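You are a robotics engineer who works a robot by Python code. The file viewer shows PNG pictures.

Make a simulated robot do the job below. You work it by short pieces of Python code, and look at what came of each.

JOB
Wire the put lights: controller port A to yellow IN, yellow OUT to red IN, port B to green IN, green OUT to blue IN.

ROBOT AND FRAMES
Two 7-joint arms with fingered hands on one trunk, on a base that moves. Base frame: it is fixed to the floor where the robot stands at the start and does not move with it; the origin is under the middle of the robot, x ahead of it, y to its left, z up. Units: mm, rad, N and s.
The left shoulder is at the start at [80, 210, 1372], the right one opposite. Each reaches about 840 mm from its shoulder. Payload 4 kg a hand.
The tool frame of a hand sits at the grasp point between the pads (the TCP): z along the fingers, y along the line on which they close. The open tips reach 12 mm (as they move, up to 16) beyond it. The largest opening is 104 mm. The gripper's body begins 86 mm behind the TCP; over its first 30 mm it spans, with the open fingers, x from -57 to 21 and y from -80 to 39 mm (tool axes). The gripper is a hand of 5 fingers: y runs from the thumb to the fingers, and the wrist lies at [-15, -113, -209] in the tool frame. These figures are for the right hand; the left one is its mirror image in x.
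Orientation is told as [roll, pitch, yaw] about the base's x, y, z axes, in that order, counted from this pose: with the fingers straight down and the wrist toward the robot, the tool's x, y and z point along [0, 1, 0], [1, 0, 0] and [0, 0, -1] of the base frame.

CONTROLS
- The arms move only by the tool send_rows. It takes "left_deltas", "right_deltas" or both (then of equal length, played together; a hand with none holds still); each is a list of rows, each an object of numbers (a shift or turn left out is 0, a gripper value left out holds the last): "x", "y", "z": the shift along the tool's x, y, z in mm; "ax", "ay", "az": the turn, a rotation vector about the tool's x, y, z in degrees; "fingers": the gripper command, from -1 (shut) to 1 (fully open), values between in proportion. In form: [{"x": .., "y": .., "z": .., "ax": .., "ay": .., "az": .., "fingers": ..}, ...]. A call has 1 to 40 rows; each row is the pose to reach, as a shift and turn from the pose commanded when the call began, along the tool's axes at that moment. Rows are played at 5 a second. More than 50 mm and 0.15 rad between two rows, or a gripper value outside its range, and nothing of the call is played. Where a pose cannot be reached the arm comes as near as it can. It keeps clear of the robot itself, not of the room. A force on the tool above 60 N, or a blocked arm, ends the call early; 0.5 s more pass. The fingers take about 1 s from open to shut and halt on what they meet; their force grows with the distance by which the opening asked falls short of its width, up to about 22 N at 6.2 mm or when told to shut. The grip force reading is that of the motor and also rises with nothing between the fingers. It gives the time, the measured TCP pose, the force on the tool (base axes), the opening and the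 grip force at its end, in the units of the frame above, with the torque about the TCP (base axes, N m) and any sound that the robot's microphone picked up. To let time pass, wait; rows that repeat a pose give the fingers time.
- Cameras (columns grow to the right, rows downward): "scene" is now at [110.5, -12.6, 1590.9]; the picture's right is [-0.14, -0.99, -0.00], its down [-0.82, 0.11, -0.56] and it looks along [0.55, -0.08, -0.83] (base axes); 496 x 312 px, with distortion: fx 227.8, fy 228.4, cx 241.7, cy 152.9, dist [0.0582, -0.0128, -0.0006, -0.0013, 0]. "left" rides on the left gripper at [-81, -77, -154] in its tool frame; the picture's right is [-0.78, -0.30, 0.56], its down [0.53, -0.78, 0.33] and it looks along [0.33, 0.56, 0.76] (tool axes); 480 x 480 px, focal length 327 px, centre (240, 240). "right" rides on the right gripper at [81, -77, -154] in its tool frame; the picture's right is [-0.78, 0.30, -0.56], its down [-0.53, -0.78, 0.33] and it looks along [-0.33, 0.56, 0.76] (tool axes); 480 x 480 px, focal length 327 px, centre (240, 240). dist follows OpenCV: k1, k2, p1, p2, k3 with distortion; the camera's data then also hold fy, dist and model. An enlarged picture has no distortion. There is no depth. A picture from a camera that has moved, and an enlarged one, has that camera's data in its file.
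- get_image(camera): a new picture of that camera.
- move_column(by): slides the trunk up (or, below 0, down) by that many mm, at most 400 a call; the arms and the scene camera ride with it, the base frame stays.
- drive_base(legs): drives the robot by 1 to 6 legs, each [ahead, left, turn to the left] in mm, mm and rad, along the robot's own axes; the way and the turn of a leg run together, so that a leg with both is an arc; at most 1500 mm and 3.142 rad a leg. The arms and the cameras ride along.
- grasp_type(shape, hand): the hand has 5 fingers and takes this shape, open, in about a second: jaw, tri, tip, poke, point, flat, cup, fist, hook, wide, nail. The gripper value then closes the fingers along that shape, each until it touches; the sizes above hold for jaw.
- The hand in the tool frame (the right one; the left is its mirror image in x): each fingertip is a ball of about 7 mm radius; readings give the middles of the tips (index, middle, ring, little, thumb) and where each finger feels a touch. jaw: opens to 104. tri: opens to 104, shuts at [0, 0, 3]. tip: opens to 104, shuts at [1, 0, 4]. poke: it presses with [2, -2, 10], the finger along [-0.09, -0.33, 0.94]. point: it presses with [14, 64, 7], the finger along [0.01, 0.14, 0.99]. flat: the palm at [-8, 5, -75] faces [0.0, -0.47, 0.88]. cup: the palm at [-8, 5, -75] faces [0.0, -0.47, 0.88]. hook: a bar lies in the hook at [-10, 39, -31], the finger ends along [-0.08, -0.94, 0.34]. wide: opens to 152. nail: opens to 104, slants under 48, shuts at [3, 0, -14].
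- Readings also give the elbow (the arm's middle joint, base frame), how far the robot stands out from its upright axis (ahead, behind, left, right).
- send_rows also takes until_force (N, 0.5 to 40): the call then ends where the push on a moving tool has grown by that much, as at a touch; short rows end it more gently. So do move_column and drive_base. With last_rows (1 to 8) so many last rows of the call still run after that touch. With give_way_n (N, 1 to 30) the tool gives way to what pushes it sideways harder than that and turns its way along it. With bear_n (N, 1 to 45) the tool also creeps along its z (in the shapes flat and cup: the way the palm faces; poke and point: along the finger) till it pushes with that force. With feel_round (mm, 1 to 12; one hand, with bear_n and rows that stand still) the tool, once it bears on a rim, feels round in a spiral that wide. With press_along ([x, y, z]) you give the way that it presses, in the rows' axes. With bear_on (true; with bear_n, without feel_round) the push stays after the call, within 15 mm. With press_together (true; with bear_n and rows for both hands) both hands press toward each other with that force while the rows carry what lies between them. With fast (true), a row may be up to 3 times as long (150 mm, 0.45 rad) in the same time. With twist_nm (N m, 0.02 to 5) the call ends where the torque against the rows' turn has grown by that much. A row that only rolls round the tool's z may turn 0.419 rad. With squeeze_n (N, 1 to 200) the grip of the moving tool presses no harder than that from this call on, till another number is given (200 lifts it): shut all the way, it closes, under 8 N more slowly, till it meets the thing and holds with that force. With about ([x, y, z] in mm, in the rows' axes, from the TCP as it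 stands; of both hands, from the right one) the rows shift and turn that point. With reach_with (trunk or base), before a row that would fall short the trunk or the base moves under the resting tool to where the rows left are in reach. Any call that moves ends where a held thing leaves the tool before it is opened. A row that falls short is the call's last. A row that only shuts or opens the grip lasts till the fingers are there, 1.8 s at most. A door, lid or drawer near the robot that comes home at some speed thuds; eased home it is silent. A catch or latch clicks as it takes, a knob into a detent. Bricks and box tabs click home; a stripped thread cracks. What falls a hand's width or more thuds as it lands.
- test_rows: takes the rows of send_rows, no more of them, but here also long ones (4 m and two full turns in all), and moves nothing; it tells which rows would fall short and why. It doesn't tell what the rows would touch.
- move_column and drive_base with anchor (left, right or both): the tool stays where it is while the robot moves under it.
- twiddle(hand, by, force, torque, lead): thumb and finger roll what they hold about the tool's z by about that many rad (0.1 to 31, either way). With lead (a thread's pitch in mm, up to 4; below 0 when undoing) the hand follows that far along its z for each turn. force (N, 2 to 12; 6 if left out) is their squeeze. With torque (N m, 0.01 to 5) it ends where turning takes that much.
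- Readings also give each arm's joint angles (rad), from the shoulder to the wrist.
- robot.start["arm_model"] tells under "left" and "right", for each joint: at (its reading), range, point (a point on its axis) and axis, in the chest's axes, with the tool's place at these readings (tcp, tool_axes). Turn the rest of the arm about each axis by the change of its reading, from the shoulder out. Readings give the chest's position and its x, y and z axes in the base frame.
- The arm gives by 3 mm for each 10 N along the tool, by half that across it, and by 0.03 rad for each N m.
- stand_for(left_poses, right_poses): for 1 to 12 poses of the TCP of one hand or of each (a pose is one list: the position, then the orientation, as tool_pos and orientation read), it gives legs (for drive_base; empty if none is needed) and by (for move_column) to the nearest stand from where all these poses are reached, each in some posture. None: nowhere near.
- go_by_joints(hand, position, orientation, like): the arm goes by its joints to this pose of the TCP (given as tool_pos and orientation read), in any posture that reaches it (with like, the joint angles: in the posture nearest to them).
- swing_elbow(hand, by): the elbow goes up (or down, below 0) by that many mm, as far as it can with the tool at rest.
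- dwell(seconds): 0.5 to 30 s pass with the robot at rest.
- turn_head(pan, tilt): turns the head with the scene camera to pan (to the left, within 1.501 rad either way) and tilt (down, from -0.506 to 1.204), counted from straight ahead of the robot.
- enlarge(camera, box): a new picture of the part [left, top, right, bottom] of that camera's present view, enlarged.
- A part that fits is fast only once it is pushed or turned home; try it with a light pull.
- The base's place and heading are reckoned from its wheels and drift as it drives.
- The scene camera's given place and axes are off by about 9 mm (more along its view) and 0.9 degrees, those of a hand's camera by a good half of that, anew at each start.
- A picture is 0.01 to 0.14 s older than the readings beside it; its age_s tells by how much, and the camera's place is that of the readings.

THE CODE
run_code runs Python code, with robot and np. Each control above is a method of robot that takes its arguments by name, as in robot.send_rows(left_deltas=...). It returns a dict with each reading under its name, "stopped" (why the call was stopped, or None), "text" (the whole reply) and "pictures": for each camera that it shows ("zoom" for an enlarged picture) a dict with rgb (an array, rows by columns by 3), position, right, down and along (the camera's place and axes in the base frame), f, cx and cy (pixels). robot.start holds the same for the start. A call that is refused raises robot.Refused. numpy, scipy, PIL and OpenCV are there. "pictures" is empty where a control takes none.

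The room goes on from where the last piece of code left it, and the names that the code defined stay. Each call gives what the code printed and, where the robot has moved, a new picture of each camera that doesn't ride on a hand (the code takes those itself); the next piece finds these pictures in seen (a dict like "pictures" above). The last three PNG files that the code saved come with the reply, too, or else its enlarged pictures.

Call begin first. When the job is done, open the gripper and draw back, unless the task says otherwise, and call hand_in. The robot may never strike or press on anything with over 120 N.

Request:
begin()

```text
The code runs in /workdir/runs/start0.
t: 0.0
left_tool_pos: [417.3, 96.3, 1239.3]
left_orientation: [0.002, 0.001, -0.001]
left_ft_force: [0.1, -0.4, -0.3]
left_ft_torque: [0.02, 0.04, 0.01]
left_finger_gap: 103.7
left_finger_force: 0.0
left_shape: jaw
left_fingertips: [[-5.8, 58.4, 3.0], [10.6, 59.2, 4.0], [27.7, 59.8, 0.2], [42.7, 57.0, -18.9], [-0.7, -58.6, 2.5]]
left_joint angles: [0.63, 1.566, -1.211, 2.14, 1.101, -1.792, 1.361]
left_elbow: [309.8, 400.1, 1365.3]
right_tool_pos: [334.6, -614.6, 1220.6]
right_orientation: [0.002, 0.002, -0.001]
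right_ft_force: [-0.3, 0.0, 0.6]
right_ft_torque: [-0.02, 0.03, -0.01]
right_finger_gap: 103.6
right_finger_force: 0.2
right_shape: jaw
right_fingertips: [[6.3, 57.9, 3.0], [-10.9, 58.9, 4.0], [-28.4, 58.9, 0.2], [-42.7, 57.1, -19.3], [0.2, -59.4, 1.6]]
right_joint angles: [1.676, 1.173, -0.717, 1.346, 1.281, -1.691, -0.592]
right_elbow: [39.9, -478.9, 1242.9]
trunk travel left (down, up): [-747.0, 93.0]
robot x, y, heading: [-0.8, -2.7, -0.005]
stands out: [493.0, 270.0, 470.0, 678.0]
chest position: [2.2, -1.3, 1373.3]
chest axes: [[1.0, 0.0, -0.0019], [0.0, 1.0, 0.0011], [0.0019, -0.0011, 1.0]]
head pan, tilt: [-0.138, 0.977]
at 0 s; pictures: scene
```

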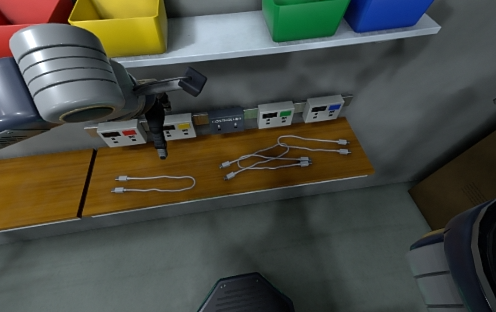

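```python
from PIL import Image
import json
print(robot.start.keys())
print(json.dumps(robot.start["arm_model"])[:3000])
p=robot.start['pictures']['scene']
print({k:v for k,v in p.items() if k!='rgb'})
r=robot.enlarge(camera='scene',box=[200,80,370,190])
r=robot.enlarge(camera='scene',box=[80,100,250,210])
a=robot.get_image(camera='left'); b=robot.get_image(camera='right')
print(a['text'])
```

```text
dict_keys(['stopped', 'text', 't', 'left_tool_pos', 'left_orientation', 'left_ft_force', 'left_ft_torque', 'left_finger_gap', 'left_finger_force', 'left_shape', 'left_fingertips', 'left_joint angles', 'left_elbow', 'right_tool_pos', 'right_orientation', 'right_ft_force', 'right_ft_torque', 'right_finger_gap', 'right_finger_force', 'right_shape', 'right_fingertips', 'right_joint angles', 'right_elbow', 'trunk travel left (down, up)', 'robot x, y, heading', 'stands out', 'chest position', 'chest axes', 'head pan, tilt', 'pictures', 'arm_model'])
{"left": {"at": [0.62971, 1.56626, -1.21196, 2.14012, 1.10113, -1.7928, 1.36083], "range": [[-1.8675, 1.8675], [-1.15192, 2.16421], [-2.56563, 2.56563], [0.03491, 2.56563], [-2.86234, 2.86234], [-2.00713, 2.00713], [-3.00197, 3.00197]], "point": [[77.3, 211.6, 70.0], [77.4, 211.5, 0.0], [150.2, 264.5, -0.3], [308.9, 403.3, -8.2], [292.1, 310.0, 16.8], [298.1, 115.4, 77.9], [340.4, 115.4, 22.1]], "axis": [[-0.0019, 0.0011, 1.0], [0.5889, -0.8082, 0.002], [-0.8082, -0.5889, 0.0038], [0.2051, -0.2874, -0.9356], [-0.0293, 0.9537, -0.2994], [-0.7796, -0.2092, -0.5904], [-0.6039, 0.0008, 0.7971]], "slides": [false, false, false, false, false, false, false], "tcp": [412.1, 100.2, -131.0], "tool_axes": [[-0.0002, 1.0, -0.0012], [1.0, 0.0002, 0.0026], [0.0026, -0.0012, -1.0]]}, "right": {"at": [1.67569, 1.17356, -0.71681, 1.34617, 1.28037, -1.69035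, -0.59184], "range": [[-1.8675, 1.8675], [-1.15192, 2.16421], [-2.56563, 2.56563], [0.03491, 2.56563], [-2.86234, 2.86234], [-2.00713, 2.00713], [-3.00197, 3.00197]], "point": [[77.3, -208.4, 70.5], [77.4, -208.5, 0.5], [68.8, -291.0, -34.3], [36.3, -476.6, -129.2], [97.0, -513.4, -61.7], [216.3, -626.3, 59.4], [258.6, -626.3, 3.6]], "axis": [[0.0019, -0.0011, -1.0], [-0.9945, 0.1047, -0.002], [-0.0958, -0.9175, -0.386], [-0.7775, -0.1731, 0.6046], [0.5846, -0.5534, 0.5933], [-0.4448, -0.8302, -0.336], [0.6039, -0.001, -0.797]], "slides": [false, false, false, false, false, false, false], "tcp": [330.3, -611.5, -149.6], "tool_axes": [[0.0002, 1.0, -0.0011], [1.0, -0.0002, 0.0027], [0.0027, -0.0011, -1.0]]}}
{'position': array([ 110.5,  -12.6, 1590.9]), 'right': array([-1.379e-01, -9.904e-01, -9.000e-04]), 'down': array([-0.8221,  0.1149, -0.5576]), 'along': array([ 0.5524, -0.0762, -0.8301]), 'f': 227.8, 'cx': 241.7, 'cy': 152.9, 'fy': 228.4, 'dist': array([ 0.0582, -0.0128, -0.0006, -0.0013,  0.    ]), 'model': 'radial', 'age_s': 0.036}
taken
at 0 s; pictures: 002_zoom.png, 003_zoom.png
```

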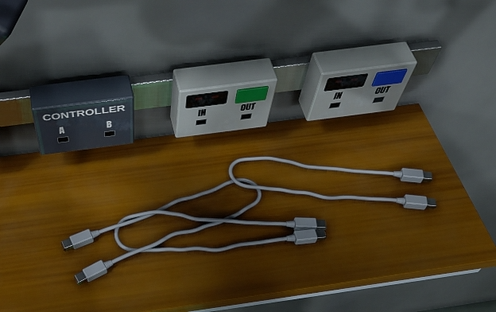

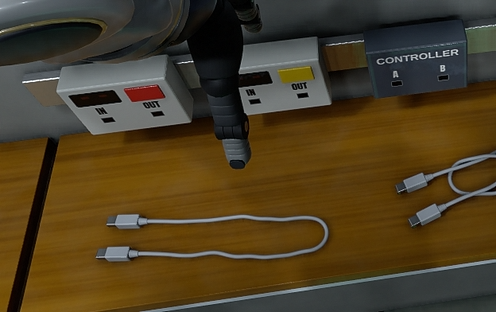

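```python
def save(p,name,scale=1):
    im=Image.fromarray(np.asarray(p['rgb']).astype(np.uint8))
    if scale!=1: im=im.resize((int(im.width*scale),int(im.height*scale)),Image.LANCZOS)
    im.save(name)
save(a['pictures']['left'],'l.png',1.5); save(b['pictures']['right'],'r.png',1.5)
save(robot.start['pictures']['scene'],'s.png',2.5)
for p in (a['pictures']['left'],b['pictures']['right']): print({k:v for k,v in p.items() if k!='rgb'})
print({k:v for k,v in r['pictures']['zoom'].items() if k!='rgb'})
```

```text
{'position': array([ 339.5,   15.2, 1393.9]), 'right': array([-0.2974, -0.7759, -0.5564]), 'down': array([-0.7782,  0.5346, -0.3295]), 'along': array([ 0.5531,  0.3351, -0.7628]), 'f': 327.0, 'cx': 240.0, 'cy': 240.0, 'age_s': 0.024}
{'position': array([ 257.2, -532.9, 1374.9]), 'right': array([ 0.2958, -0.7776,  0.5547]), 'down': array([-0.7775, -0.5335, -0.3332]), 'along': array([ 0.555 , -0.3328, -0.7624]), 'f': 327.0, 'cx': 240.0, 'cy': 240.0, 'age_s': 0.023}
{'position': array([ 110.5,  -12.6, 1590.9]), 'right': array([-1.379e-01, -9.904e-01, -9.000e-04]), 'down': array([-0.8221,  0.1149, -0.5576]), 'along': array([ 0.5524, -0.0762, -0.8301]), 'f': 649.2, 'cx': 460.3, 'cy': 149.8, 'age_s': 0.036}
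at 0 s; pictures: l.png, r.png, s.png
```

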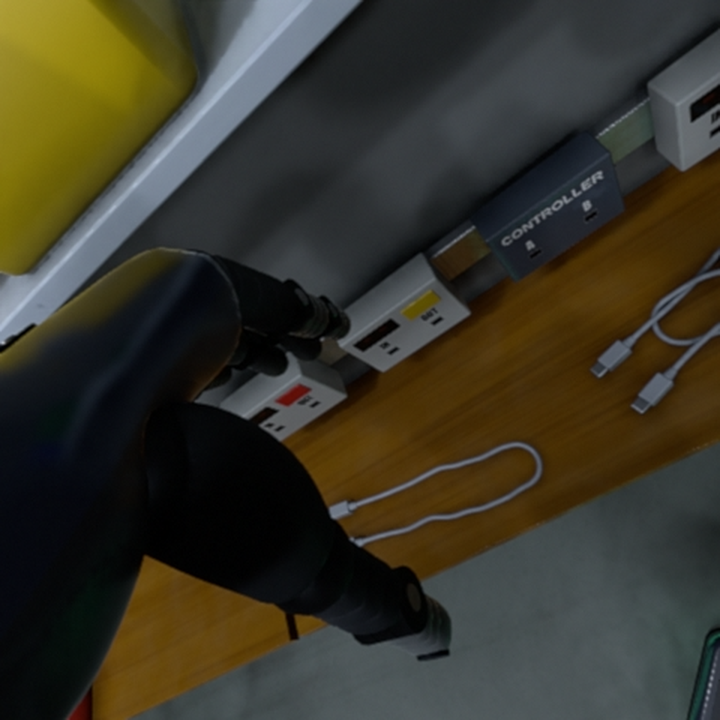

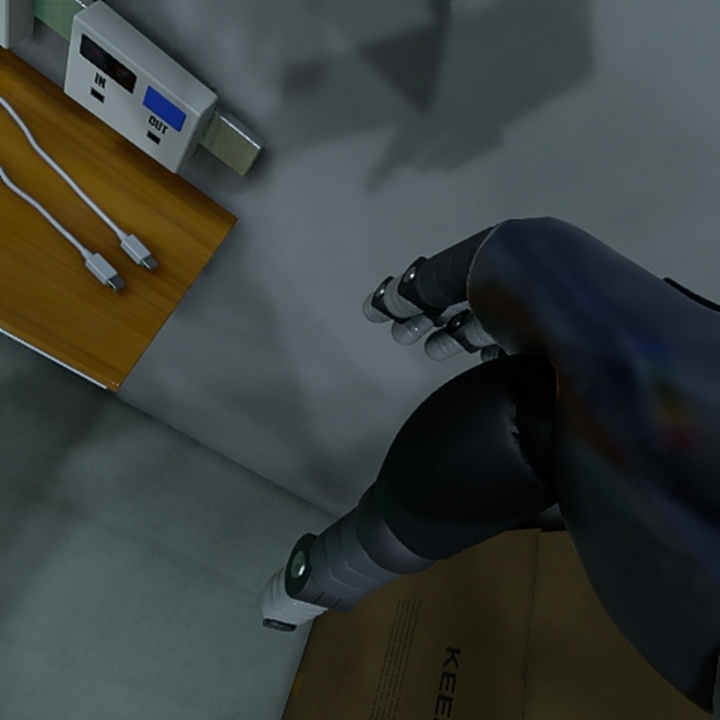

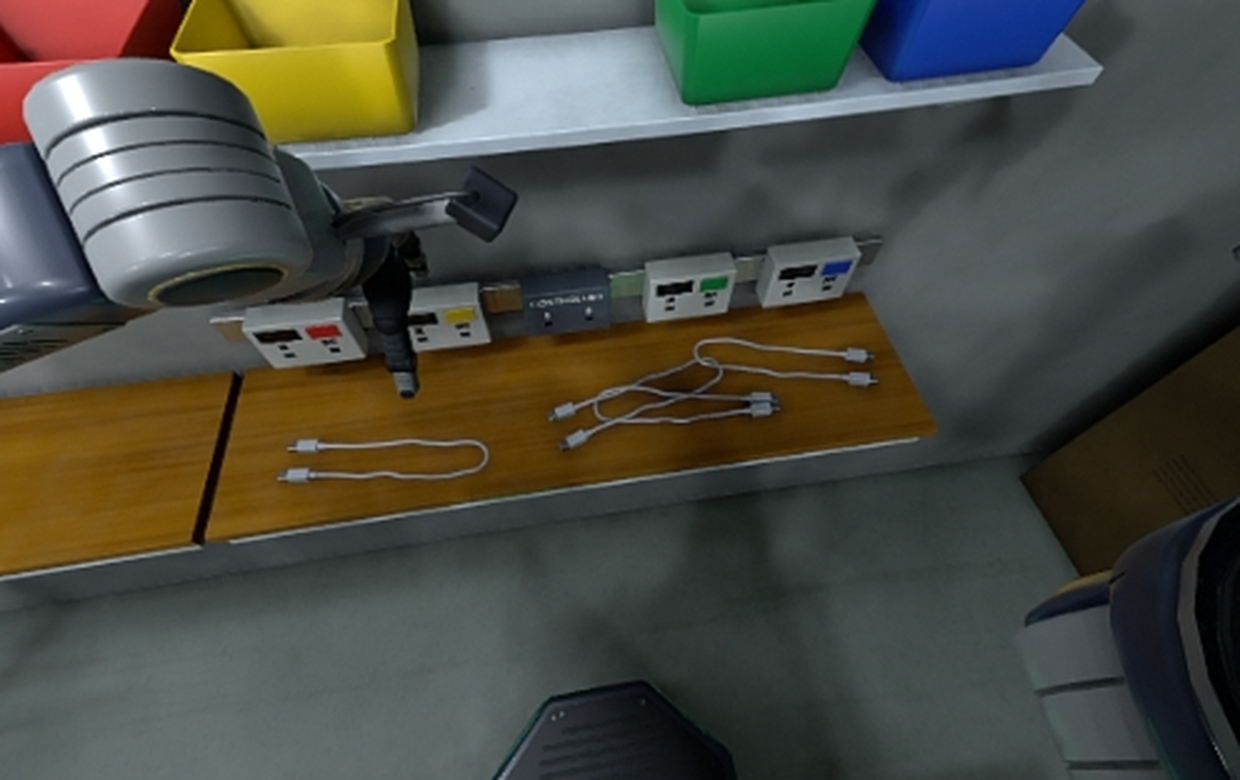

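```python
import cv2
from scipy.spatial.transform import Rotation as Rot
np.set_printoptions(precision=1,suppress=True,linewidth=160)
def ray(p,u,v):
    f=p['f']; fy=p.get('fy',f)
    if p.get('dist') is not None and np.any(p['dist']):
        K=np.array([[f,0,p['cx']],[0,fy,p['cy']],[0,0,1.]])
        x,y=cv2.undistortPoints(np.array([[[u,v]]],float),K,np.array(p['dist'],float))[0,0]
    else: x=(u-p['cx'])/f; y=(v-p['cy'])/fy
    d=np.array(p['along'])+x*np.array(p['right'])+y*np.array(p['down'])
    return np.array(p['position'],float),d/np.linalg.norm(d)
def proj(p,X):
    d=np.array(X,float)-p['position']; z=d@p['along']; x=d@p['right']/z; y=d@p['down']/z
    if p.get('dist') is not None and np.any(p['dist']):
        k1,k2,p1,p2,k3=p['dist']; r2=x*x+y*y; s=1+k1*r2+k2*r2*r2+k3*r2**3
        x,y=x*s+2*p1*x*y+p2*(r2+2*x*x), y*s+p1*(r2+2*y*y)+2*p2*x*y
    return np.array([p['cx']+p['f']*x,p['cy']+p.get('fy',p['f'])*y])
def tri(*obs):
    A=np.zeros((3,3));bb=np.zeros(3);rs=[]
    for p,u,v in obs:
        o,d=ray(p,u,v); M=np.eye(3)-np.outer(d,d); A+=M; bb+=M@o; rs.append((o,M))
    X=np.linalg.solve(A,bb)
    return X,np.array([np.linalg.norm(M@(X-o)) for o,M in rs])
def onplane(p,u,v,n,c):
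    o,d=ray(p,u,v); n=np.array(n,float); return o+d*(c-o@n)/(d@n)
def onz(p,u,v,z): return onplane(p,u,v,[0,0,1],z)
S0=robot.start['pictures']['scene']; L0=a['pictures']['left']; R0=b['pictures']['right']
Z1=robot.enlarge(camera='scene',box=[200,80,370,190])['pictures']['zoom']; Z2=r['pictures']['zoom']
print('A',tri((Z1,63,140),(L0,535/1.5,254/1.5)))
print('B',tri((Z1,111,133),(L0,591/1.5,216/1.5)))
print('Yout',tri((Z2,303,95),(L0,437/1.5,321/1.5)))
print('Yin',tri((Z2,254,101),(L0,393/1.5,351/1.5)))
print('Rin',tri((Z2,107,120),(L0,279/1.5,428/1.5)))
print('Bin',tri((Z1,335,105),(R0,97/1.5,96/1.5)))
print('Bout',tri((Z1,378,100),(R0,153/1.5,138/1.5)))
print('plug r1',tri((Z1,411,176),(R0,135/1.5,247/1.5)))
print('plug r2',tri((Z1,415,203),(R0,100/1.5,267/1.5)))
print('plug m1',tri((Z1,81,239),(L0,616/1.5,354/1.5)))
print('plug m2',tri((Z1,95,271),(L0,656/1.5,389/1.5)))
print('corner',tri((S0,935/2.5,432/2.5),(R0,118/1.5,388/1.5)))
print('corner back',tri((S0,862/2.5,293/2.5),(R0,237/1.5,219/1.5)))
```

```text
A (array([615.3,  -8.1, 991.9]), array([3., 3.]))
B (array([612.6, -63.9, 997.2]), array([1.2, 1.2]))
Yout (array([648. , 110.8, 947.7]), array([3.1, 3.1]))
Yin (array([662.9, 178.4, 927.1]), array([2.7, 2.7]))
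Rin (array([664.2, 368.3, 922.4]), array([0.5, 0.5]))
Bin (array([ 643.2, -358.3,  962.6]), array([3.2, 3.2]))
Bout (array([ 644.1, -416.7,  961.7]), array([3.6, 3.6]))
plug r1 (array([ 566.9, -457.4,  893.1]), array([2.5, 2.5]))
plug r2 (array([ 523.8, -445.3,  894.7]), array([2.5, 2.5]))
plug m1 (array([528. , -16.8, 904.7]), array([3.8, 3.8]))
plug m2 (array([483.7, -27.6, 899.1]), array([2.2, 2.2]))
corner (array([ 431.6, -522.8,  881.9]), array([3.8, 3.8]))
corner back (array([ 694.8, -523.5,  880.4]), array([4., 4.]))
at 0 s; pictures: 006_zoom.png
```

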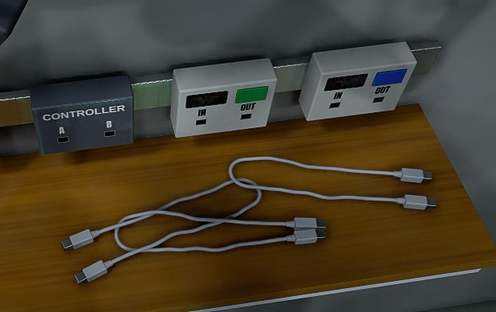

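```python
def lineplane(p,a,b):
    o,d1=ray(p,*a); _,d2=ray(p,*b); n=np.cross(d1,d2); n/=np.linalg.norm(n); return n,n@o
n1,c1=lineplane(S0,(330/2.5,167/2.5),(1093/2.5,83/2.5))
n2,c2=lineplane(L0,(60/1.5,300/1.5),(361/1.5,0))
for y in (300,100,-100):
    print(np.linalg.solve(np.array([n1,n2,[0,1,0]]),[c1,c2,y]))
for z in (1200,1230,1260,1290):
  print(z,onz(S0,1102/2.5,68/2.5,z),onz(S0,1065/2.5,35/2.5,z),onz(S0,500/2.5,40/2.5,z),onz(S0,500/2.5,135/2.5,z))
r=robot.turn_head(pan=0.0,tilt=0.55)
print(r['text'])
```

```text
[ 514.1  300.  1314.1]
[ 538.8  100.  1301.7]
[ 563.5 -100.  1289.3]
1200 [ 743.7 -717.  1200. ] [ 825.  -718.4 1200. ] [ 934.1   13.4 1200. ] [ 724.    22.7 1200. ]
1230 [ 695.1 -662.9 1230. ] [ 770.2 -664.2 1230. ] [ 870.9   11.4 1230. ] [ 677.   20. 1230.]
1260 [ 646.5 -608.9 1260. ] [ 715.4 -610.1 1260. ] [ 807.7    9.4 1260. ] [ 629.9   17.3 1260. ]
1290 [ 597.9 -554.8 1290. ] [ 660.5 -555.9 1290. ] [ 744.5    7.4 1290. ] [ 582.8   14.6 1290. ]
t: 1.3
left_tool_pos: [417.3, 96.4, 1239.5]
left_orientation: [0.002, 0.001, -0.001]
left_ft_force: [0.4, 0.7, -0.7]
left_ft_torque: [0.01, -0.03, -0.01]
left_finger_gap: 103.7
left_finger_force: 0.1
left_shape: jaw
left_fingertips: [[-5.8, 58.4, 3.0], [10.6, 59.2, 4.0], [27.7, 59.8, 0.2], [42.7, 57.0, -18.9], [-0.7, -58.6, 2.5]]
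left_joint angles: [0.628, 1.567, -1.211, 2.138, 1.103, -1.794, 1.36]
left_elbow: [312.8, 404.1, 1361.1]
right_tool_pos: [334.3, -614.7, 1220.4]
right_orientation: [0.002, 0.002, -0.001]
right_ft_force: [0.2, -0.4, 0.8]
right_ft_torque: [-0.01, 0.02, 0.0]
right_finger_gap: 103.6
right_finger_force: 0.1
right_shape: jaw
right_fingertips: [[6.3, 57.9, 3.0], [-10.9, 58.9, 4.0], [-28.4, 58.9, 0.2], [-42.7, 57.1, -19.3], [0.2, -59.4, 1.6]]
right_joint angles: [1.676, 1.175, -0.717, 1.344, 1.281, -1.691, -0.592]
right_elbow: [39.9, -478.9, 1242.9]
trunk travel left (down, up): [-747.0, 93.0]
robot x, y, heading: [-0.8, -2.7, -0.005]
stands out: [493.0, 270.0, 470.0, 679.0]
chest position: [2.1, -1.4, 1373.3]
chest axes: [[1.0, 0.0, -0.0018], [0.0, 1.0, 0.0011], [0.0018, -0.0011, 1.0]]
head pan, tilt: [0.0, 0.552]
at 1 s; pictures: scene
```

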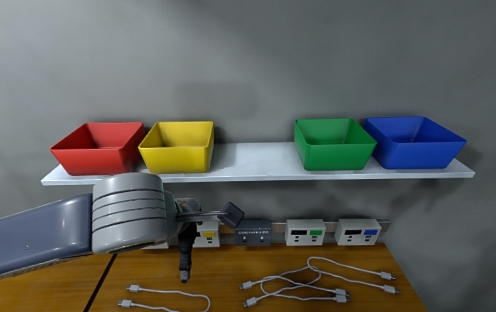

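```python
S1=seen['scene']
ims=[]
for sh in ('tip','nail','tri'):
    r=robot.grasp_type(shape=sh,hand='right')
    print(sh,'open',r['right_fingertips'],r['right_finger_gap'])
    for g in (-0.3,-0.65,-1):
        r=robot.send_rows(right_deltas=[{'fingers':g}]*3)
        print(sh,g,r['right_fingertips'],r['right_finger_gap'],r['right_finger_force'])
        if g==-0.65:
            ims.append(robot.get_image(camera='right')['pictures']['right']['rgb'])
Image.fromarray(np.hstack(ims)).save('h.png')
print(r.keys())
```

```text
tip open [[1.0, 57.7, 2.6], [-8.5, -3.0, -45.8], [-24.7, -6.8, -51.6], [-37.1, -10.0, -55.6], [0.2, -59.4, 1.6]] 103.0
tip -0.3 [[2.0, 26.1, 4.4], [-8.4, -3.8, -47.2], [-25.1, -7.4, -54.9], [-36.8, -8.7, -61.9], [-0.1, -26.0, 2.9]] 34.6 0.2
tip -0.65 [[1.3, 16.0, 5.8], [-9.3, -4.6, -47.8], [-25.1, -7.4, -54.9], [-36.8, -8.7, -61.9], [0.0, -17.3, 3.2]] 16.3 0.0
tip -1 [[1.7, 1.9, 4.1], [-8.3, -4.3, -52.3], [-25.4, -6.4, -60.6], [-36.2, -7.6, -66.5], [-3.0, -6.6, 2.7]] 0.0 22.0
nail open [[0.2, 54.3, 3.0], [-8.2, -4.2, -47.9], [-25.3, -7.3, -55.3], [-35.5, -9.1, -63.1], [0.3, -55.1, 3.2]] 96.1
nail -0.3 [[2.0, 25.5, -14.0], [-8.4, -4.3, -47.6], [-24.6, -7.3, -54.8], [-37.6, -8.6, -62.4], [0.7, -26.4, -14.8]] 37.0 0.1
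nail -0.65 [[3.2, 15.6, -14.1], [-8.4, -4.3, -47.6], [-24.6, -7.3, -54.8], [-36.6, -7.7, -62.1], [2.9, -16.6, -15.2]] 18.3 0.0
nail -1 [[4.0, 3.2, -14.3], [-8.6, -4.1, -51.3], [-24.8, -7.7, -58.6], [-36.6, -7.9, -65.6], [1.3, -7.8, -14.7]] 0.0 22.1
tri open [[8.4, 55.1, 4.7], [-9.2, 55.0, 4.2], [-23.2, -8.6, -56.6], [-35.8, -8.7, -65.0], [-0.7, -54.9, 2.8]] 96.4
tri -0.3 [[8.7, 25.0, 4.1], [-9.2, 24.6, 3.7], [-25.2, -7.6, -55.2], [-36.7, -7.4, -62.2], [0.2, -26.1, 2.4]] 37.0 0.1
tri -0.65 [[7.6, 15.1, 3.9], [-8.8, 14.4, 2.9], [-25.2, -7.6, -55.2], [-35.9, -8.3, -61.5], [0.3, -14.5, 3.8]] 16.8 0.0
tri -1 [[8.5, -2.2, 1.4], [-9.5, -4.9, -2.1], [-25.4, -6.9, -62.3], [-36.6, -6.8, -67.4], [2.4, 15.6, -4.6]] 0.0 22.0
dict_keys(['stopped', 'text', 't', 'left_tool_pos', 'left_orientation', 'left_ft_force', 'left_mean force', 'left_ft_torque', 'left_finger_gap', 'left_finger_force', 'left_shape', 'left_fingertips', 'left_joint angles', 'left_elbow', 'right_tool_pos', 'right_orientation', 'right_ft_force', 'right_mean force', 'right_ft_torque', 'right_finger_gap', 'right_finger_force', 'right_shape', 'right_fingertips', 'right_joint angles', 'right_elbow', "right joints allow a turn about the tool's z of", 'trunk travel left (down, up)', 'robot x, y, heading', 'stands out', 'chest position', 'chest axes', 'head pan, tilt', 'pictures'])
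at 21 s; pictures: scene, h.png
```

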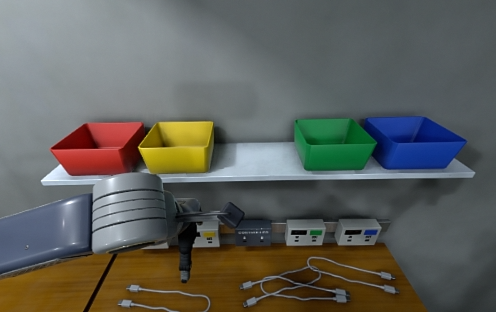

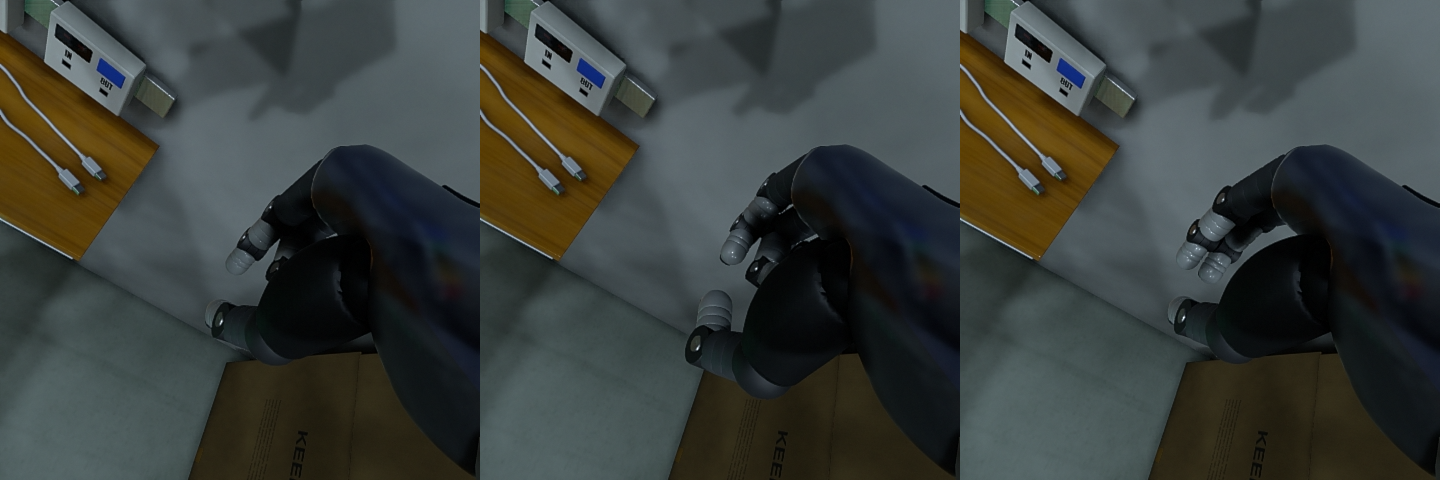

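```python
RB=np.array([[0,1,0],[1,0,0],[0,0,-1.]]).T
def o2R(o): return Rot.from_euler('xyz',o).as_matrix()@RB
def R2o(R): return Rot.from_matrix(R@RB.T).as_euler('xyz')
last={}
def upd(r):
    global last
    if 'right_tool_pos' in r: last=r
    return r
upd(r)
def pose(h): return np.array(last[h+'_tool_pos'],float),o2R(last[h+'_orientation'])
def mkrows(p0,R0_,wps,step=30,astep=0.12):
    rows=[];pa,Ra=p0,R0_
    for wp in wps:
        pb,Rb=np.array(wp[0],float),wp[1]
        rv=Rot.from_matrix(Ra.T@Rb).as_rotvec()
        n=max(1,int(np.ceil(max(np.linalg.norm(pb-pa)/step,np.linalg.norm(rv)/astep))))
        for i in range(1,n+1):
            s=i/n; p=pa+(pb-pa)*s; R=Ra@Rot.from_rotvec(rv*s).as_matrix()
            d=R0_.T@(p-p0); w=np.degrees(Rot.from_matrix(R0_.T@R).as_rotvec())
            rows.append(dict(x=float(d[0]),y=float(d[1]),z=float(d[2]),ax=float(w[0]),ay=float(w[1]),az=float(w[2])))
        pa,Ra=pb,Rb
    return rows
def brief(h,r=None):
    r=r or last
    print(h,'t',r['t'],'pos',r[h+'_tool_pos'],'ori',np.degrees(r[h+'_orientation']),'F',r[h+'_ft_force'],'gap',r[h+'_finger_gap'],'gf',r[h+'_finger_force'],'stop',r['stopped'])
    print('   q',r[h+'_joint angles'],'elbow',r[h+'_elbow'])
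def move(h,pos=None,R=None,step=30,astep=0.12,fingers=None,quiet=False,**kw):
    p0,R0_=pose(h)
    pos=p0 if pos is None else pos; R=R0_ if R is None else R
    rows=mkrows(p0,R0_,[(pos,R)],step,astep)
    assert len(rows)<=40,len(rows)
    if fingers is not None:
        for w in rows: w['fingers']=fingers
    r=upd(robot.send_rows(**{h+'_deltas':rows},**kw))
    if not quiet or r['stopped']: brief(h)
    return r
def test(h,wps):
    p0,R0_=pose(h)
    rows=mkrows(p0,R0_,wps,1e4,1.5)
    return robot.test_rows(**{h+'_deltas':rows})['text']
def img(c): return robot.get_image(camera=c)['pictures'][c]
def zoom(c,box): return robot.enlarge(camera=c,box=[float(x) for x in box])['pictures']['zoom']
def zoomat(c,X,w,p=None):
    p=p or img(c); u,v=proj(p,X)
    W,H=(496,312) if c=='scene' else (480,480)
    hh=w*H/W
    u=np.clip(u,w/2,W-w/2); v=np.clip(v,hh/2,H-hh/2)
    return zoom(c,[round(u-w/2),round(v-hh/2),round(u+w/2),round(v+hh/2)])
upd(robot.grasp_type(shape='tip',hand='right'))
move('right',[450,-500,1010],RB,fingers=-0.3)
R1=img('right'); save(R1,'r.png',1.5)
z=zoomat('right',[545,-452,893],110,R1); save(z,'z1.png',1.5); R1a=z
z=zoomat('right',[644,-390,962],110,R1); save(z,'z2.png',1.5); R1b=z
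```

```text
right t 24.8 pos [451.8, -499.9, 1010.1] ori [ 0.1  0.1 -0.1] F [-0.1, -1.0, -0.1] gap 36.9 gf 0.0 stop None
   q [1.499, 0.688, -0.995, 1.429, 0.878, -1.232, -0.49] elbow [77.4, -393.1, 1135.2]
at 25 s; pictures: scene, r.png, z1.png, z2.png
```

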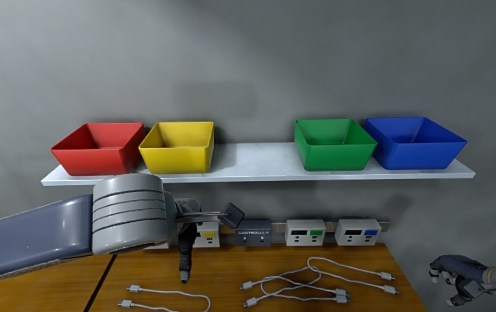

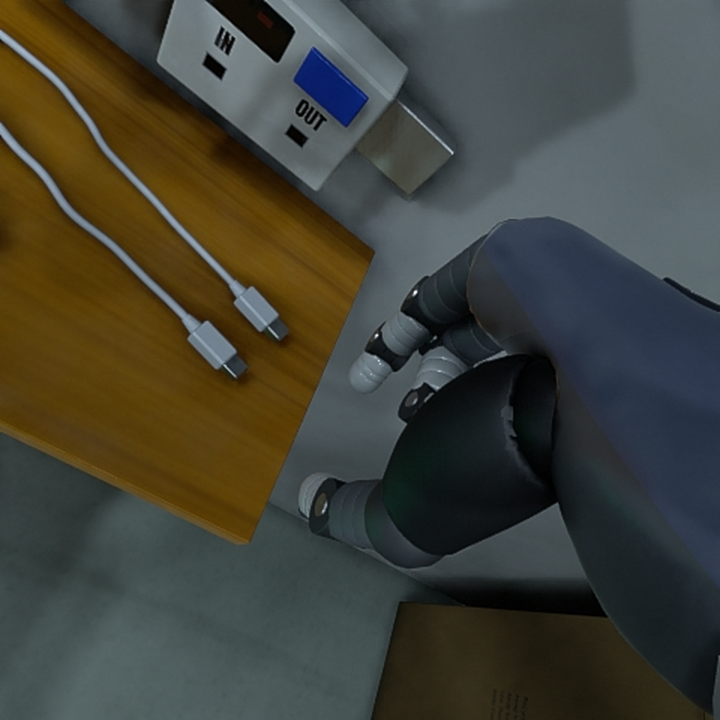

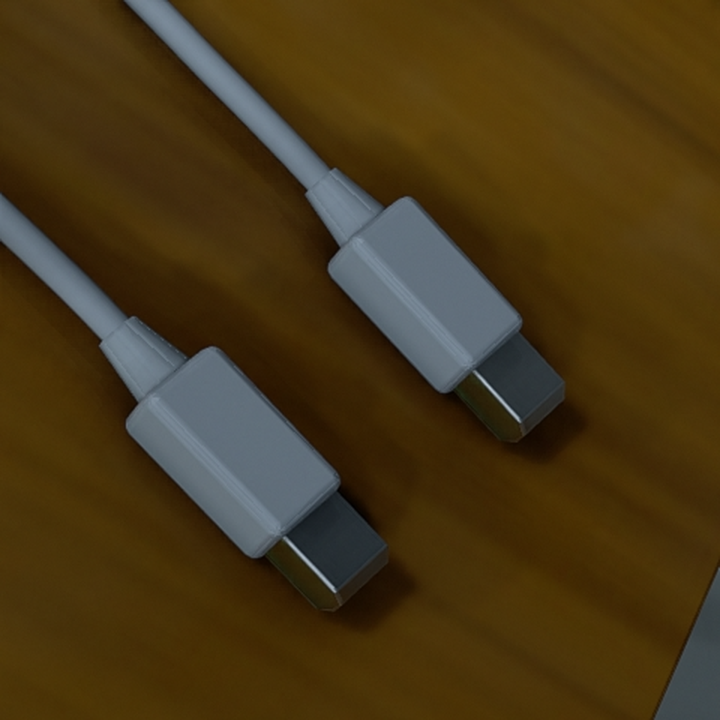

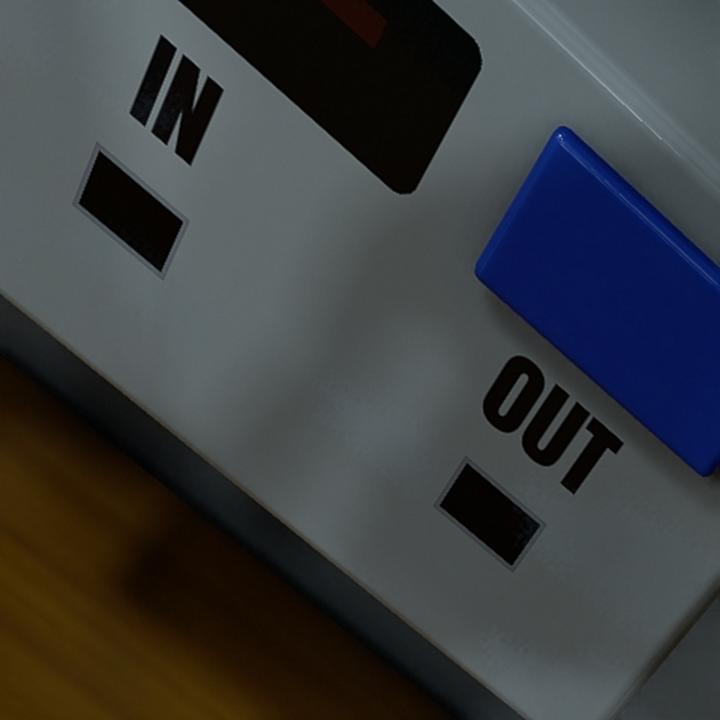

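```python
def RN(h,head_deg,lean=45):
    # plug nose heading (deg, base), pinch axis horizontal; nose along -x tool (right) / +x tool (left)
    a=np.radians(head_deg); th=np.radians(lean)
    n=np.array([np.cos(a),np.sin(a),0]); l=np.array([-np.sin(a),np.cos(a),0])
    z=n*np.sin(th)+np.array([0,0,-np.cos(th)])
    y=l if h=='right' else -l
    return np.array([np.cross(y,z),y,z]).T
print(test('right',[([500,-400,1000],RN('right',-45,30)),([520,-330,1000],RN('right',0)),([625,-358,960],RN('right',0)),([625,-170,960],RN('right',0)),([625,-60,960],RN('right',0))]))
print(test('right',[([545,-450,950],RN('right',-90)),([545,-450,893],RN('right',-90)),([500,-280,893],RN('right',-90))]))
print(test('left',[([450,200,1050],RN('left',90)),([520,330,893],RN('left',90)),([520,330,1000],RN('left',45)),([625,368,960],RN('left',0)),([625,110,960],RN('left',0)),([625,-8,960],RN('left',0))]))
print(test('left',[([450,100,1050],RN('left',110)),([500,-20,893],RN('left',110))]))
# plug dimensions
for zt in (897,):
    P=[onz(R1a,u/1.5,v/1.5,zt) for u,v in [(157,397),(218,348),(342,482),(281,535)]]
    print(np.array(P),np.linalg.norm(P[0]-P[1]),np.linalg.norm(P[1]-P[2]))
    P=[onz(R1a,u/1.5,v/1.5,zt-2) for u,v in [(283,538),(338,492),(389,545),(335,594)]]
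    print(np.array(P),np.linalg.norm(P[0]-P[1]),np.linalg.norm(P[1]-P[2]))
P=[onplane(R1b,u/1.5,v/1.5,[1,0,0],644) for u,v in [(99,150),(183,222),(161,271),(78,202)]]; print(np.array(P))
```

```text
every row is in reach
right fingertips at the last pose, as now bent (base frame): [[625.0, -35.0, 955.0], [595.0, -63.0, 998.0], [601.0, -67.0, 1015.0], [604.0, -68.0, 1028.0], [624.0, -86.0, 956.0]]
every row is in reach
right fingertips at the last pose, as now bent (base frame): [[523.0, -283.0, 889.0], [495.0, -253.0, 931.0], [491.0, -259.0, 948.0], [490.0, -262.0, 961.0], [472.0, -282.0, 889.0]]
every row is in reach
left fingertips at the last pose, as now bent (base frame): [[621.0, -64.0, 955.0], [634.0, -65.0, 966.0], [643.0, -66.0, 981.0], [640.0, -63.0, 1005.0], [625.0, 53.0, 960.0]]
left hand would fall short: row 2 (row 2: joint 4 at its end (1 is at the shoulder); short by 25.0 mm and 0.0 rad; the last pose is in reach with the trunk moved by -50.0 mm; with reach_with the robot looks for a place from which the rows are in reach)
left fingertips at the last pose, as now bent (base frame): [[554.0, -1.0, 888.0], [550.0, 12.0, 899.0], [548.0, 21.0, 914.0], [546.0, 17.0, 938.0], [442.0, -38.0, 893.0]]
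[[ 519.9 -430.6  897. ]
 [ 531.4 -433.9  897. ]
 [ 524.  -457.6  897. ]
 [ 512.  -454.   897. ]] 11.944133072642948 24.901455020244956
[[ 512.8 -454.7  895. ]
 [ 523.4 -458.1  895. ]
 [ 520.6 -468.   895. ]
 [ 509.7 -464.7  895. ]] 11.130303931686791 10.259918211710954
[[ 644.  -349.4  960.4]
 [ 644.  -362.2  960.3]
 [ 644.  -362.2  951.7]
 [ 644.  -349.3  951.6]]
at 25 s; pictures: scene
```

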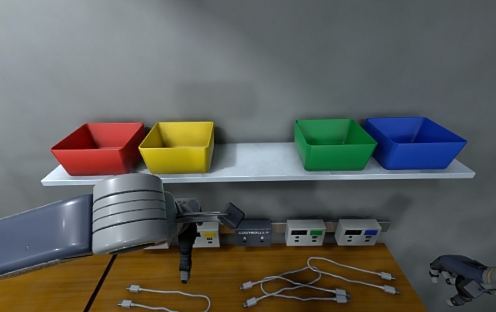

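```python
move('right',[470,-450,1110],RN('right',-60,25))
upd(robot.move_column(by=-100)); brief('right'); brief('left')
upd(robot.turn_head(pan=-0.25,tilt=0.85))
move('right',[520,-380,1010],RN('right',0,45))
p=img('right'); save(p,'r.png',1.5)
```

```text
right t 26.4 pos [466.7, -448.4, 1109.1] ori [-25.3  -0.2  29.9] F [0.3, 0.2, -0.4] gap 36.9 gf 0.1 stop None
   q [1.532, 0.775, -1.094, 1.794, 0.894, -1.3, -0.81] elbow [69.8, -412.2, 1151.9]
right t 28.1 pos [465.6, -449.2, 1010.2] ori [-25.3  -0.1  29.9] F [-0.2, -0.4, 0.1] gap 36.9 gf 0.0 stop None
   q [1.538, 0.789, -1.105, 1.792, 0.906, -1.295, -0.801] elbow [66.5, -416.9, 1053.7]
left t 28.1 pos [416.1, 97.8, 1141.2] ori [ 0.1  0.1 -0.1] F [-0.9, -0.2, -0.7] gap 103.7 gf 0.1 stop None
   q [0.628, 1.567, -1.208, 2.14, 1.105, -1.798, 1.36] elbow [312.0, 400.8, 1262.2]
right t 32.3 pos [520.2, -380.2, 1009.1] ori [-45.2  -0.1  90.3] F [-0.2, -0.6, 0.2] gap 36.9 gf 0.1 stop None
   q [1.386, 0.852, -1.045, 1.442, 1.599, -1.367, -2.087] elbow [101.2, -428.3, 1069.6]
at 32 s; pictures: scene, r.png
```

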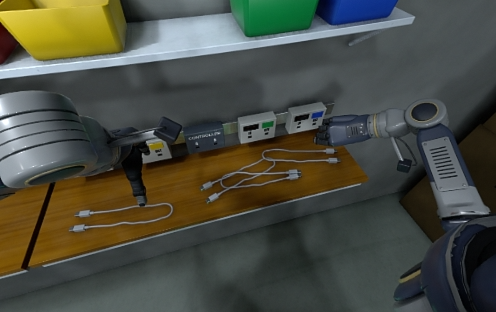

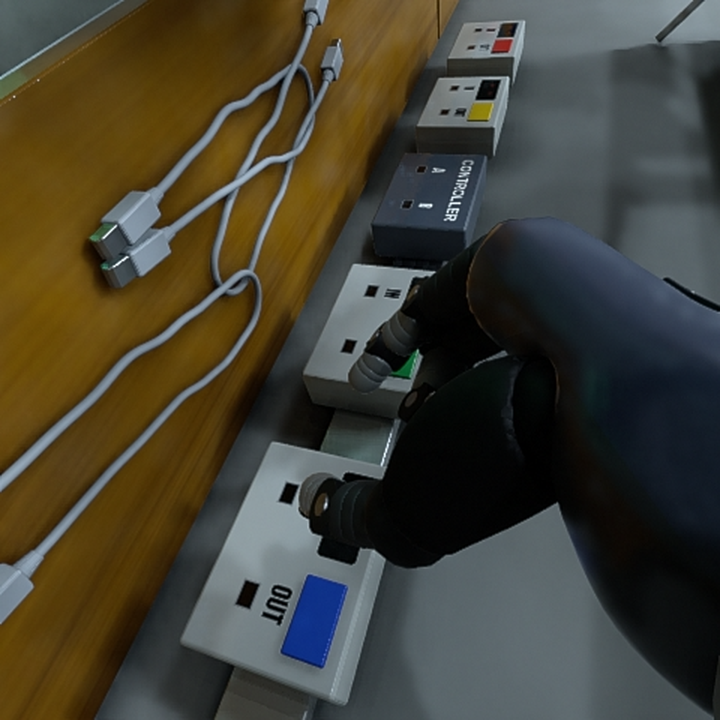

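```python
from scipy import ndimage as ndi
from scipy.optimize import least_squares
def projN(p,X):
    d=X-np.array(p['position'],float); z=d@np.array(p['along']); x=d@np.array(p['right'])/z; y=d@np.array(p['down'])/z
    if p.get('dist') is not None and np.any(p['dist']):
        k1,k2,p1,p2,k3=p['dist']; r2=x*x+y*y; s=1+k1*r2+k2*r2*r2+k3*r2**3
        x,y=x*s+2*p1*x*y+p2*(r2+2*x*x), y*s+p1*(r2+2*y*y)+2*p2*x*y
    return p['cx']+p['f']*x,p['cy']+p.get('fy',p['f'])*y
def rect(p,C,e1,e2,w,h,s):
    # rectified picture on plane through C, e1 = picture right, e2 = picture down; s px/mm
    nu,nv=int(w*s),int(h*s)
    U,V=np.meshgrid((np.arange(nu)-(nu-1)/2)/s,(np.arange(nv)-(nv-1)/2)/s)
    X=np.array(C,float)+U[...,None]*np.array(e1,float)+V[...,None]*np.array(e2,float)
    u,v=projN(p,X)
    return cv2.remap(np.ascontiguousarray(p['rgb']).astype(np.uint8),u.astype(np.float32),v.astype(np.float32),cv2.INTER_CUBIC)
def findport(z,C,W=44,H=30,s=8):
    im=rect(z,C,[0,-1,0],[0,0,-1],W,H,s)
    g=cv2.GaussianBlur(im.astype(np.float32).mean(2),(0,0),0.8)
    T=np.ones((int(10.4*s)|1,int(14.6*s)|1),np.float32); cy,cx=(T.shape[0]-1)/2,(T.shape[1]-1)/2
    yy,xx=np.mgrid[:T.shape[0],:T.shape[1]]
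    T=1-np.clip(6.4*s-np.abs(xx-cx)+.5,0,1)*np.clip(4.35*s-np.abs(yy-cy)+.5,0,1); T=T.astype(np.float32)
    m=cv2.matchTemplate(g,T,cv2.TM_CCOEFF_NORMED)
    j,i=np.unravel_index(m.argmax(),m.shape); sc=m.max()
    di=dj=0
    if 0<i<m.shape[1]-1 and 0<j<m.shape[0]-1:
        di=0.5*(m[j,i-1]-m[j,i+1])/(m[j,i-1]-2*m[j,i]+m[j,i+1]); dj=0.5*(m[j-1,i]-m[j+1,i])/(m[j-1,i]-2*m[j,i]+m[j+1,i])
    u=i+di+cx; v=j+dj+cy
    X=np.array(C,float)+np.array([0,-(u-(im.shape[1]-1)/2)/s,-(v-(im.shape[0]-1)/2)/s])
    im=im.copy(); cv2.rectangle(im,(int(u-6.4*s),int(v-4.35*s)),(int(u+6.4*s),int(v+4.35*s)),(255,0,0),1)
    return X,sc,im
for nm,uv in dict(bo=(247,595),bi=(290,493),go=(348,346),gi=(371,291),B=(406,204),A=(421,170),yo=(445,112),yi=(454,88),ro=(471,48),ri=(477,31)).items():
    print(nm,onplane(p,uv[0]/1.5,uv[1]/1.5,[1,0,0],644))
```

```text
bo [ 644.  -421.7  934.2]
bi [ 644.  -358.1  935.3]
go [ 644.  -232.8  934.2]
gi [ 644.  -170.3  934.8]
B [644.  -44.7 934.6]
A [644.   16.5 935.9]
yo [644.  143.  936.7]
yi [644.  205.9 935.9]
ro [644.  328.7 937.2]
ri [644.  389.6 935.9]
at 32 s; pictures: none, as the robot has not moved
```

```python
R2=p
print({k:v for k,v in R2.items() if k!='rgb'})
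print({k:v for k,v in R1.items() if k!='rgb'})
print(tri((R2,290/1.5,493/1.5),(R1,214/1.5,66/1.5)),tri((R2,247/1.5,595/1.5),(R1,296/1.5,136/1.5)))
print(tri((R0,97/1.5,96/1.5),(R1,214/1.5,66/1.5)),tri((R0,153/1.5,138/1.5),(R1,296/1.5,136/1.5)))
print(tri((R0,97/1.5,96/1.5),(R2,290/1.5,493/1.5)))
print(tri((Z1,335,105),(R2,290/1.5,493/1.5)))
print(onplane(R1,214/1.5,66/1.5,[1,0,0],644),onplane(R1,296/1.5,136/1.5,[1,0,0],644))
S2=seen['scene']; print({k:v for k,v in S2.items() if k!='rgb'})
print(proj(S2,[520,-380,1009]),proj(S2,[644,-358,958]))
print(last['text'])
z=zoom('scene',[260,85,420,186]); save(z,'z1.png',2)
```

```text
{'position': array([ 351.7, -455.5, 1059.8]), 'right': array([0.1, 0.3, 0.9]), 'down': array([ 0.6, -0.8,  0.1]), 'along': array([ 0.8,  0.6, -0.3]), 'f': 327.0, 'cx': 240.0, 'cy': 240.0, 'age_s': 0.041}
{'position': array([ 376.3, -418.7, 1166.3]), 'right': array([ 0.3, -0.8,  0.6]), 'down': array([-0.8, -0.5, -0.3]), 'along': array([ 0.6, -0.3, -0.8]), 'f': 327.0, 'cx': 240.0, 'cy': 240.0, 'age_s': 0.04}
(array([ 698.4, -341.3,  912.7]), array([1.3, 1.3])) (array([ 704.6, -414.1,  908. ]), array([0.6, 0.6]))
(array([ 648.1, -354.6,  952.7]), array([0.2, 0.2])) (array([ 648.3, -414.5,  952.1]), array([0., 0.]))
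(array([ 677.1, -344.3,  921.4]), array([2.6, 2.6]))
(array([ 654.7, -361.9,  940.5]), array([10.8, 10.8]))
[ 644.  -355.5  956.1] [ 644.  -414.5  955.5]
{'position': array([ 117.6,  -22.4, 1502.1]), 'right': array([-0.2, -1. , -0. ]), 'down': array([-0.7,  0.2, -0.7]), 'along': array([ 0.6, -0.2, -0.8]), 'f': 227.8, 'cx': 241.7, 'cy': 152.9, 'fy': 228.4, 'dist': array([ 0.1, -0. , -0. , -0. ,  0. ]), 'model': 'radial', 'age_s': 0.021}
[324.6 141.5] [297.8 128. ]
t: 32.3
left_tool_pos: [417.0, 98.1, 1140.4]
left_orientation: [0.002, 0.001, -0.001]
left_ft_force: [0.1, -0.3, 0.5]
left_ft_torque: [0.02, 0.0, -0.02]
left_finger_gap: 103.7
left_finger_force: 0.0
left_shape: jaw
left_fingertips: [[-5.8, 58.4, 3.0], [10.6, 59.2, 4.0], [27.7, 59.8, 0.2], [42.7, 57.0, -18.9], [-0.7, -58.6, 2.5]]
left_joint angles: [0.63, 1.564, -1.213, 2.142, 1.1, -1.794, 1.361]
left_elbow: [312.1, 400.7, 1263.3]
right_tool_pos: [520.2, -380.2, 1009.1]
right_orientation: [-0.789, -0.001, 1.576]
right_ft_force: [-0.2, -0.6, 0.2]
right_ft_torque: [0.02, -0.04, 0.03]
right_finger_gap: 36.9
right_finger_force: 0.1
right_shape: tip
right_fingertips: [[-0.8, 24.8, 4.0], [-8.9, -3.0, -46.6], [-24.3, -6.9, -55.1], [-35.7, -8.4, -62.2], [-0.4, -25.7, 3.0]]
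right_joint angles: [1.386, 0.852, -1.045, 1.442, 1.599, -1.367, -2.087]
right_elbow: [101.2, -428.3, 1069.6]
right joints allow a turn about the tool's z of: [2.443, -2.967]
trunk travel left (down, up): [-647.0, 193.0]
robot x, y, heading: [-0.8, -2.7, -0.005]
stands out: [535.0, 270.0, 471.0, 553.0]
chest position: [3.8, -0.8, 1271.9]
chest axes: [[1.0, 0.0, -0.0023], [0.0, 1.0, 0.0007], [0.0023, -0.0007, 1.0]]
head pan, tilt: [-0.248, 0.848]
at 32 s; pictures: z1.png
```

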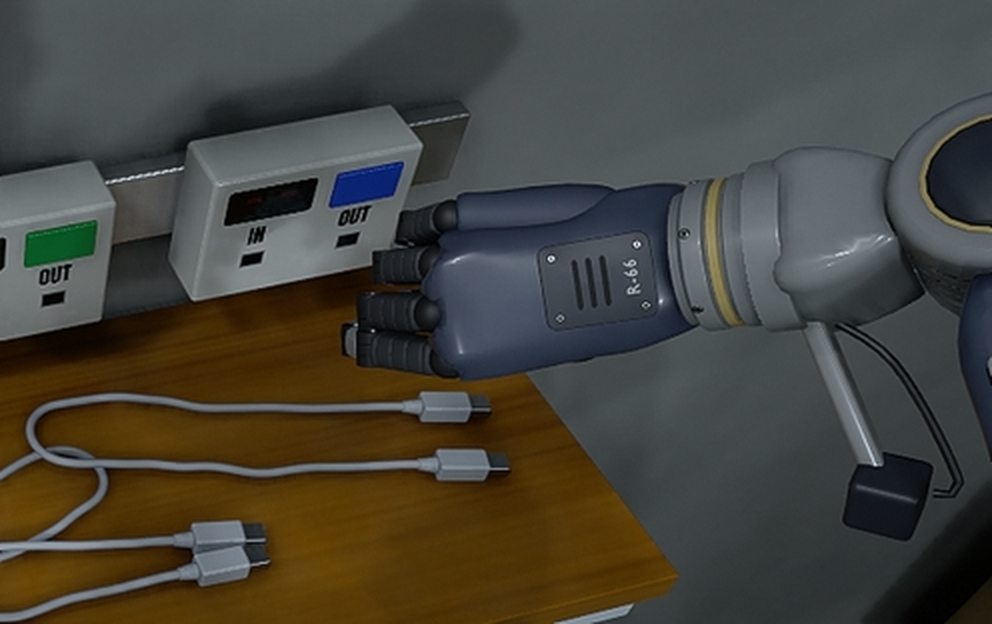

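```python
ports={n:np.array([648.,y,946.]) for n,y in dict(bo=-418,bi=-356,go=-232,gi=-170,B=-46,A=16,yo=141,yi=203,ro=327,ri=389).items()}
obs={'right':[],'left':[]}
def meta(p): return {k:v for k,v in p.items() if k!='rgb'}
def collect(h,names,W=44,H=56,corr=None,minsc=0.8):
    p=img(h); tp,tR=pose(h); tiles=[]
    pc=corr(p,h) if corr else p
    for n in names:
        X=ports[n]; 
        if (X-pc['position'])@pc['along']<50: continue
        u,v=proj(pc,X)
        if not(20<u<460 and 20<v<460): continue
        d=np.linalg.norm(X-pc['position'])
        if d>480: continue
        z=zoomat(h,X,max(80,int(327*70/d)),pc); zc=corr(z,h) if corr else z
        Xf,sc,im=findport(zc,X,W,H)
        uv=proj(zc,Xf)
        cv2.putText(im,'%s %.2f'%(n,sc),(5,25),0,0.9,(255,255,0),2); tiles.append(cv2.resize(im,None,fx=.5,fy=.5,interpolation=cv2.INTER_AREA))
        if sc>minsc: obs[h].append(dict(n=n,cam=meta(z),uv=uv,tp=tp,tR=tR,sc=sc))
    return tiles,p
def sheet(tiles,name,cols=8):
    if not tiles: return
    t=list(tiles)
    while len(t)%cols: t.append(np.zeros_like(t[0]))
    Image.fromarray(np.vstack([np.hstack(t[i:i+cols]) for i in range(0,len(t),cols)])).save(name)
def Rpy(r_,p_,y_): return o2R(np.radians([r_,p_,y_]))
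T=[];full=[]
plan=[(None,None),([560,-330,990],RN('right',0,45)),([520,-300,1010],RN('right',-30,35)),([520,-340,1010],RN('right',-60,20)),([500,-380,1010],RB),([530,-380,1010],Rpy(0,-35,0)),([540,-300,1000],Rpy(0,-35,25)),([530,-300,1000],Rpy(-25,-30,50))]
for P_,R_ in plan:
    if P_ is not None: move('right',P_,R_,quiet=True)
    upd(robot.dwell(seconds=0.5))
    t,p=collect('right',['bo','bi','go','gi','B','A']); T+=t; full.append(cv2.resize(p['rgb'],(360,360)))
sheet(full,'f.png',4); sheet(T,'t.png'); print(len(obs['right'])); brief('right')
```

```text
20
right t 46.5 pos [527.9, -300.7, 1000.9] ori [-24.9 -30.   50. ] F [0.8, -0.5, -0.4] gap 36.9 gf 0.0 stop None
   q [1.459, 0.445, -1.07, 1.716, 1.321, -1.03, -1.302] elbow [77.2, -330.4, 999.9]
at 46 s; pictures: scene, f.png, t.png
```

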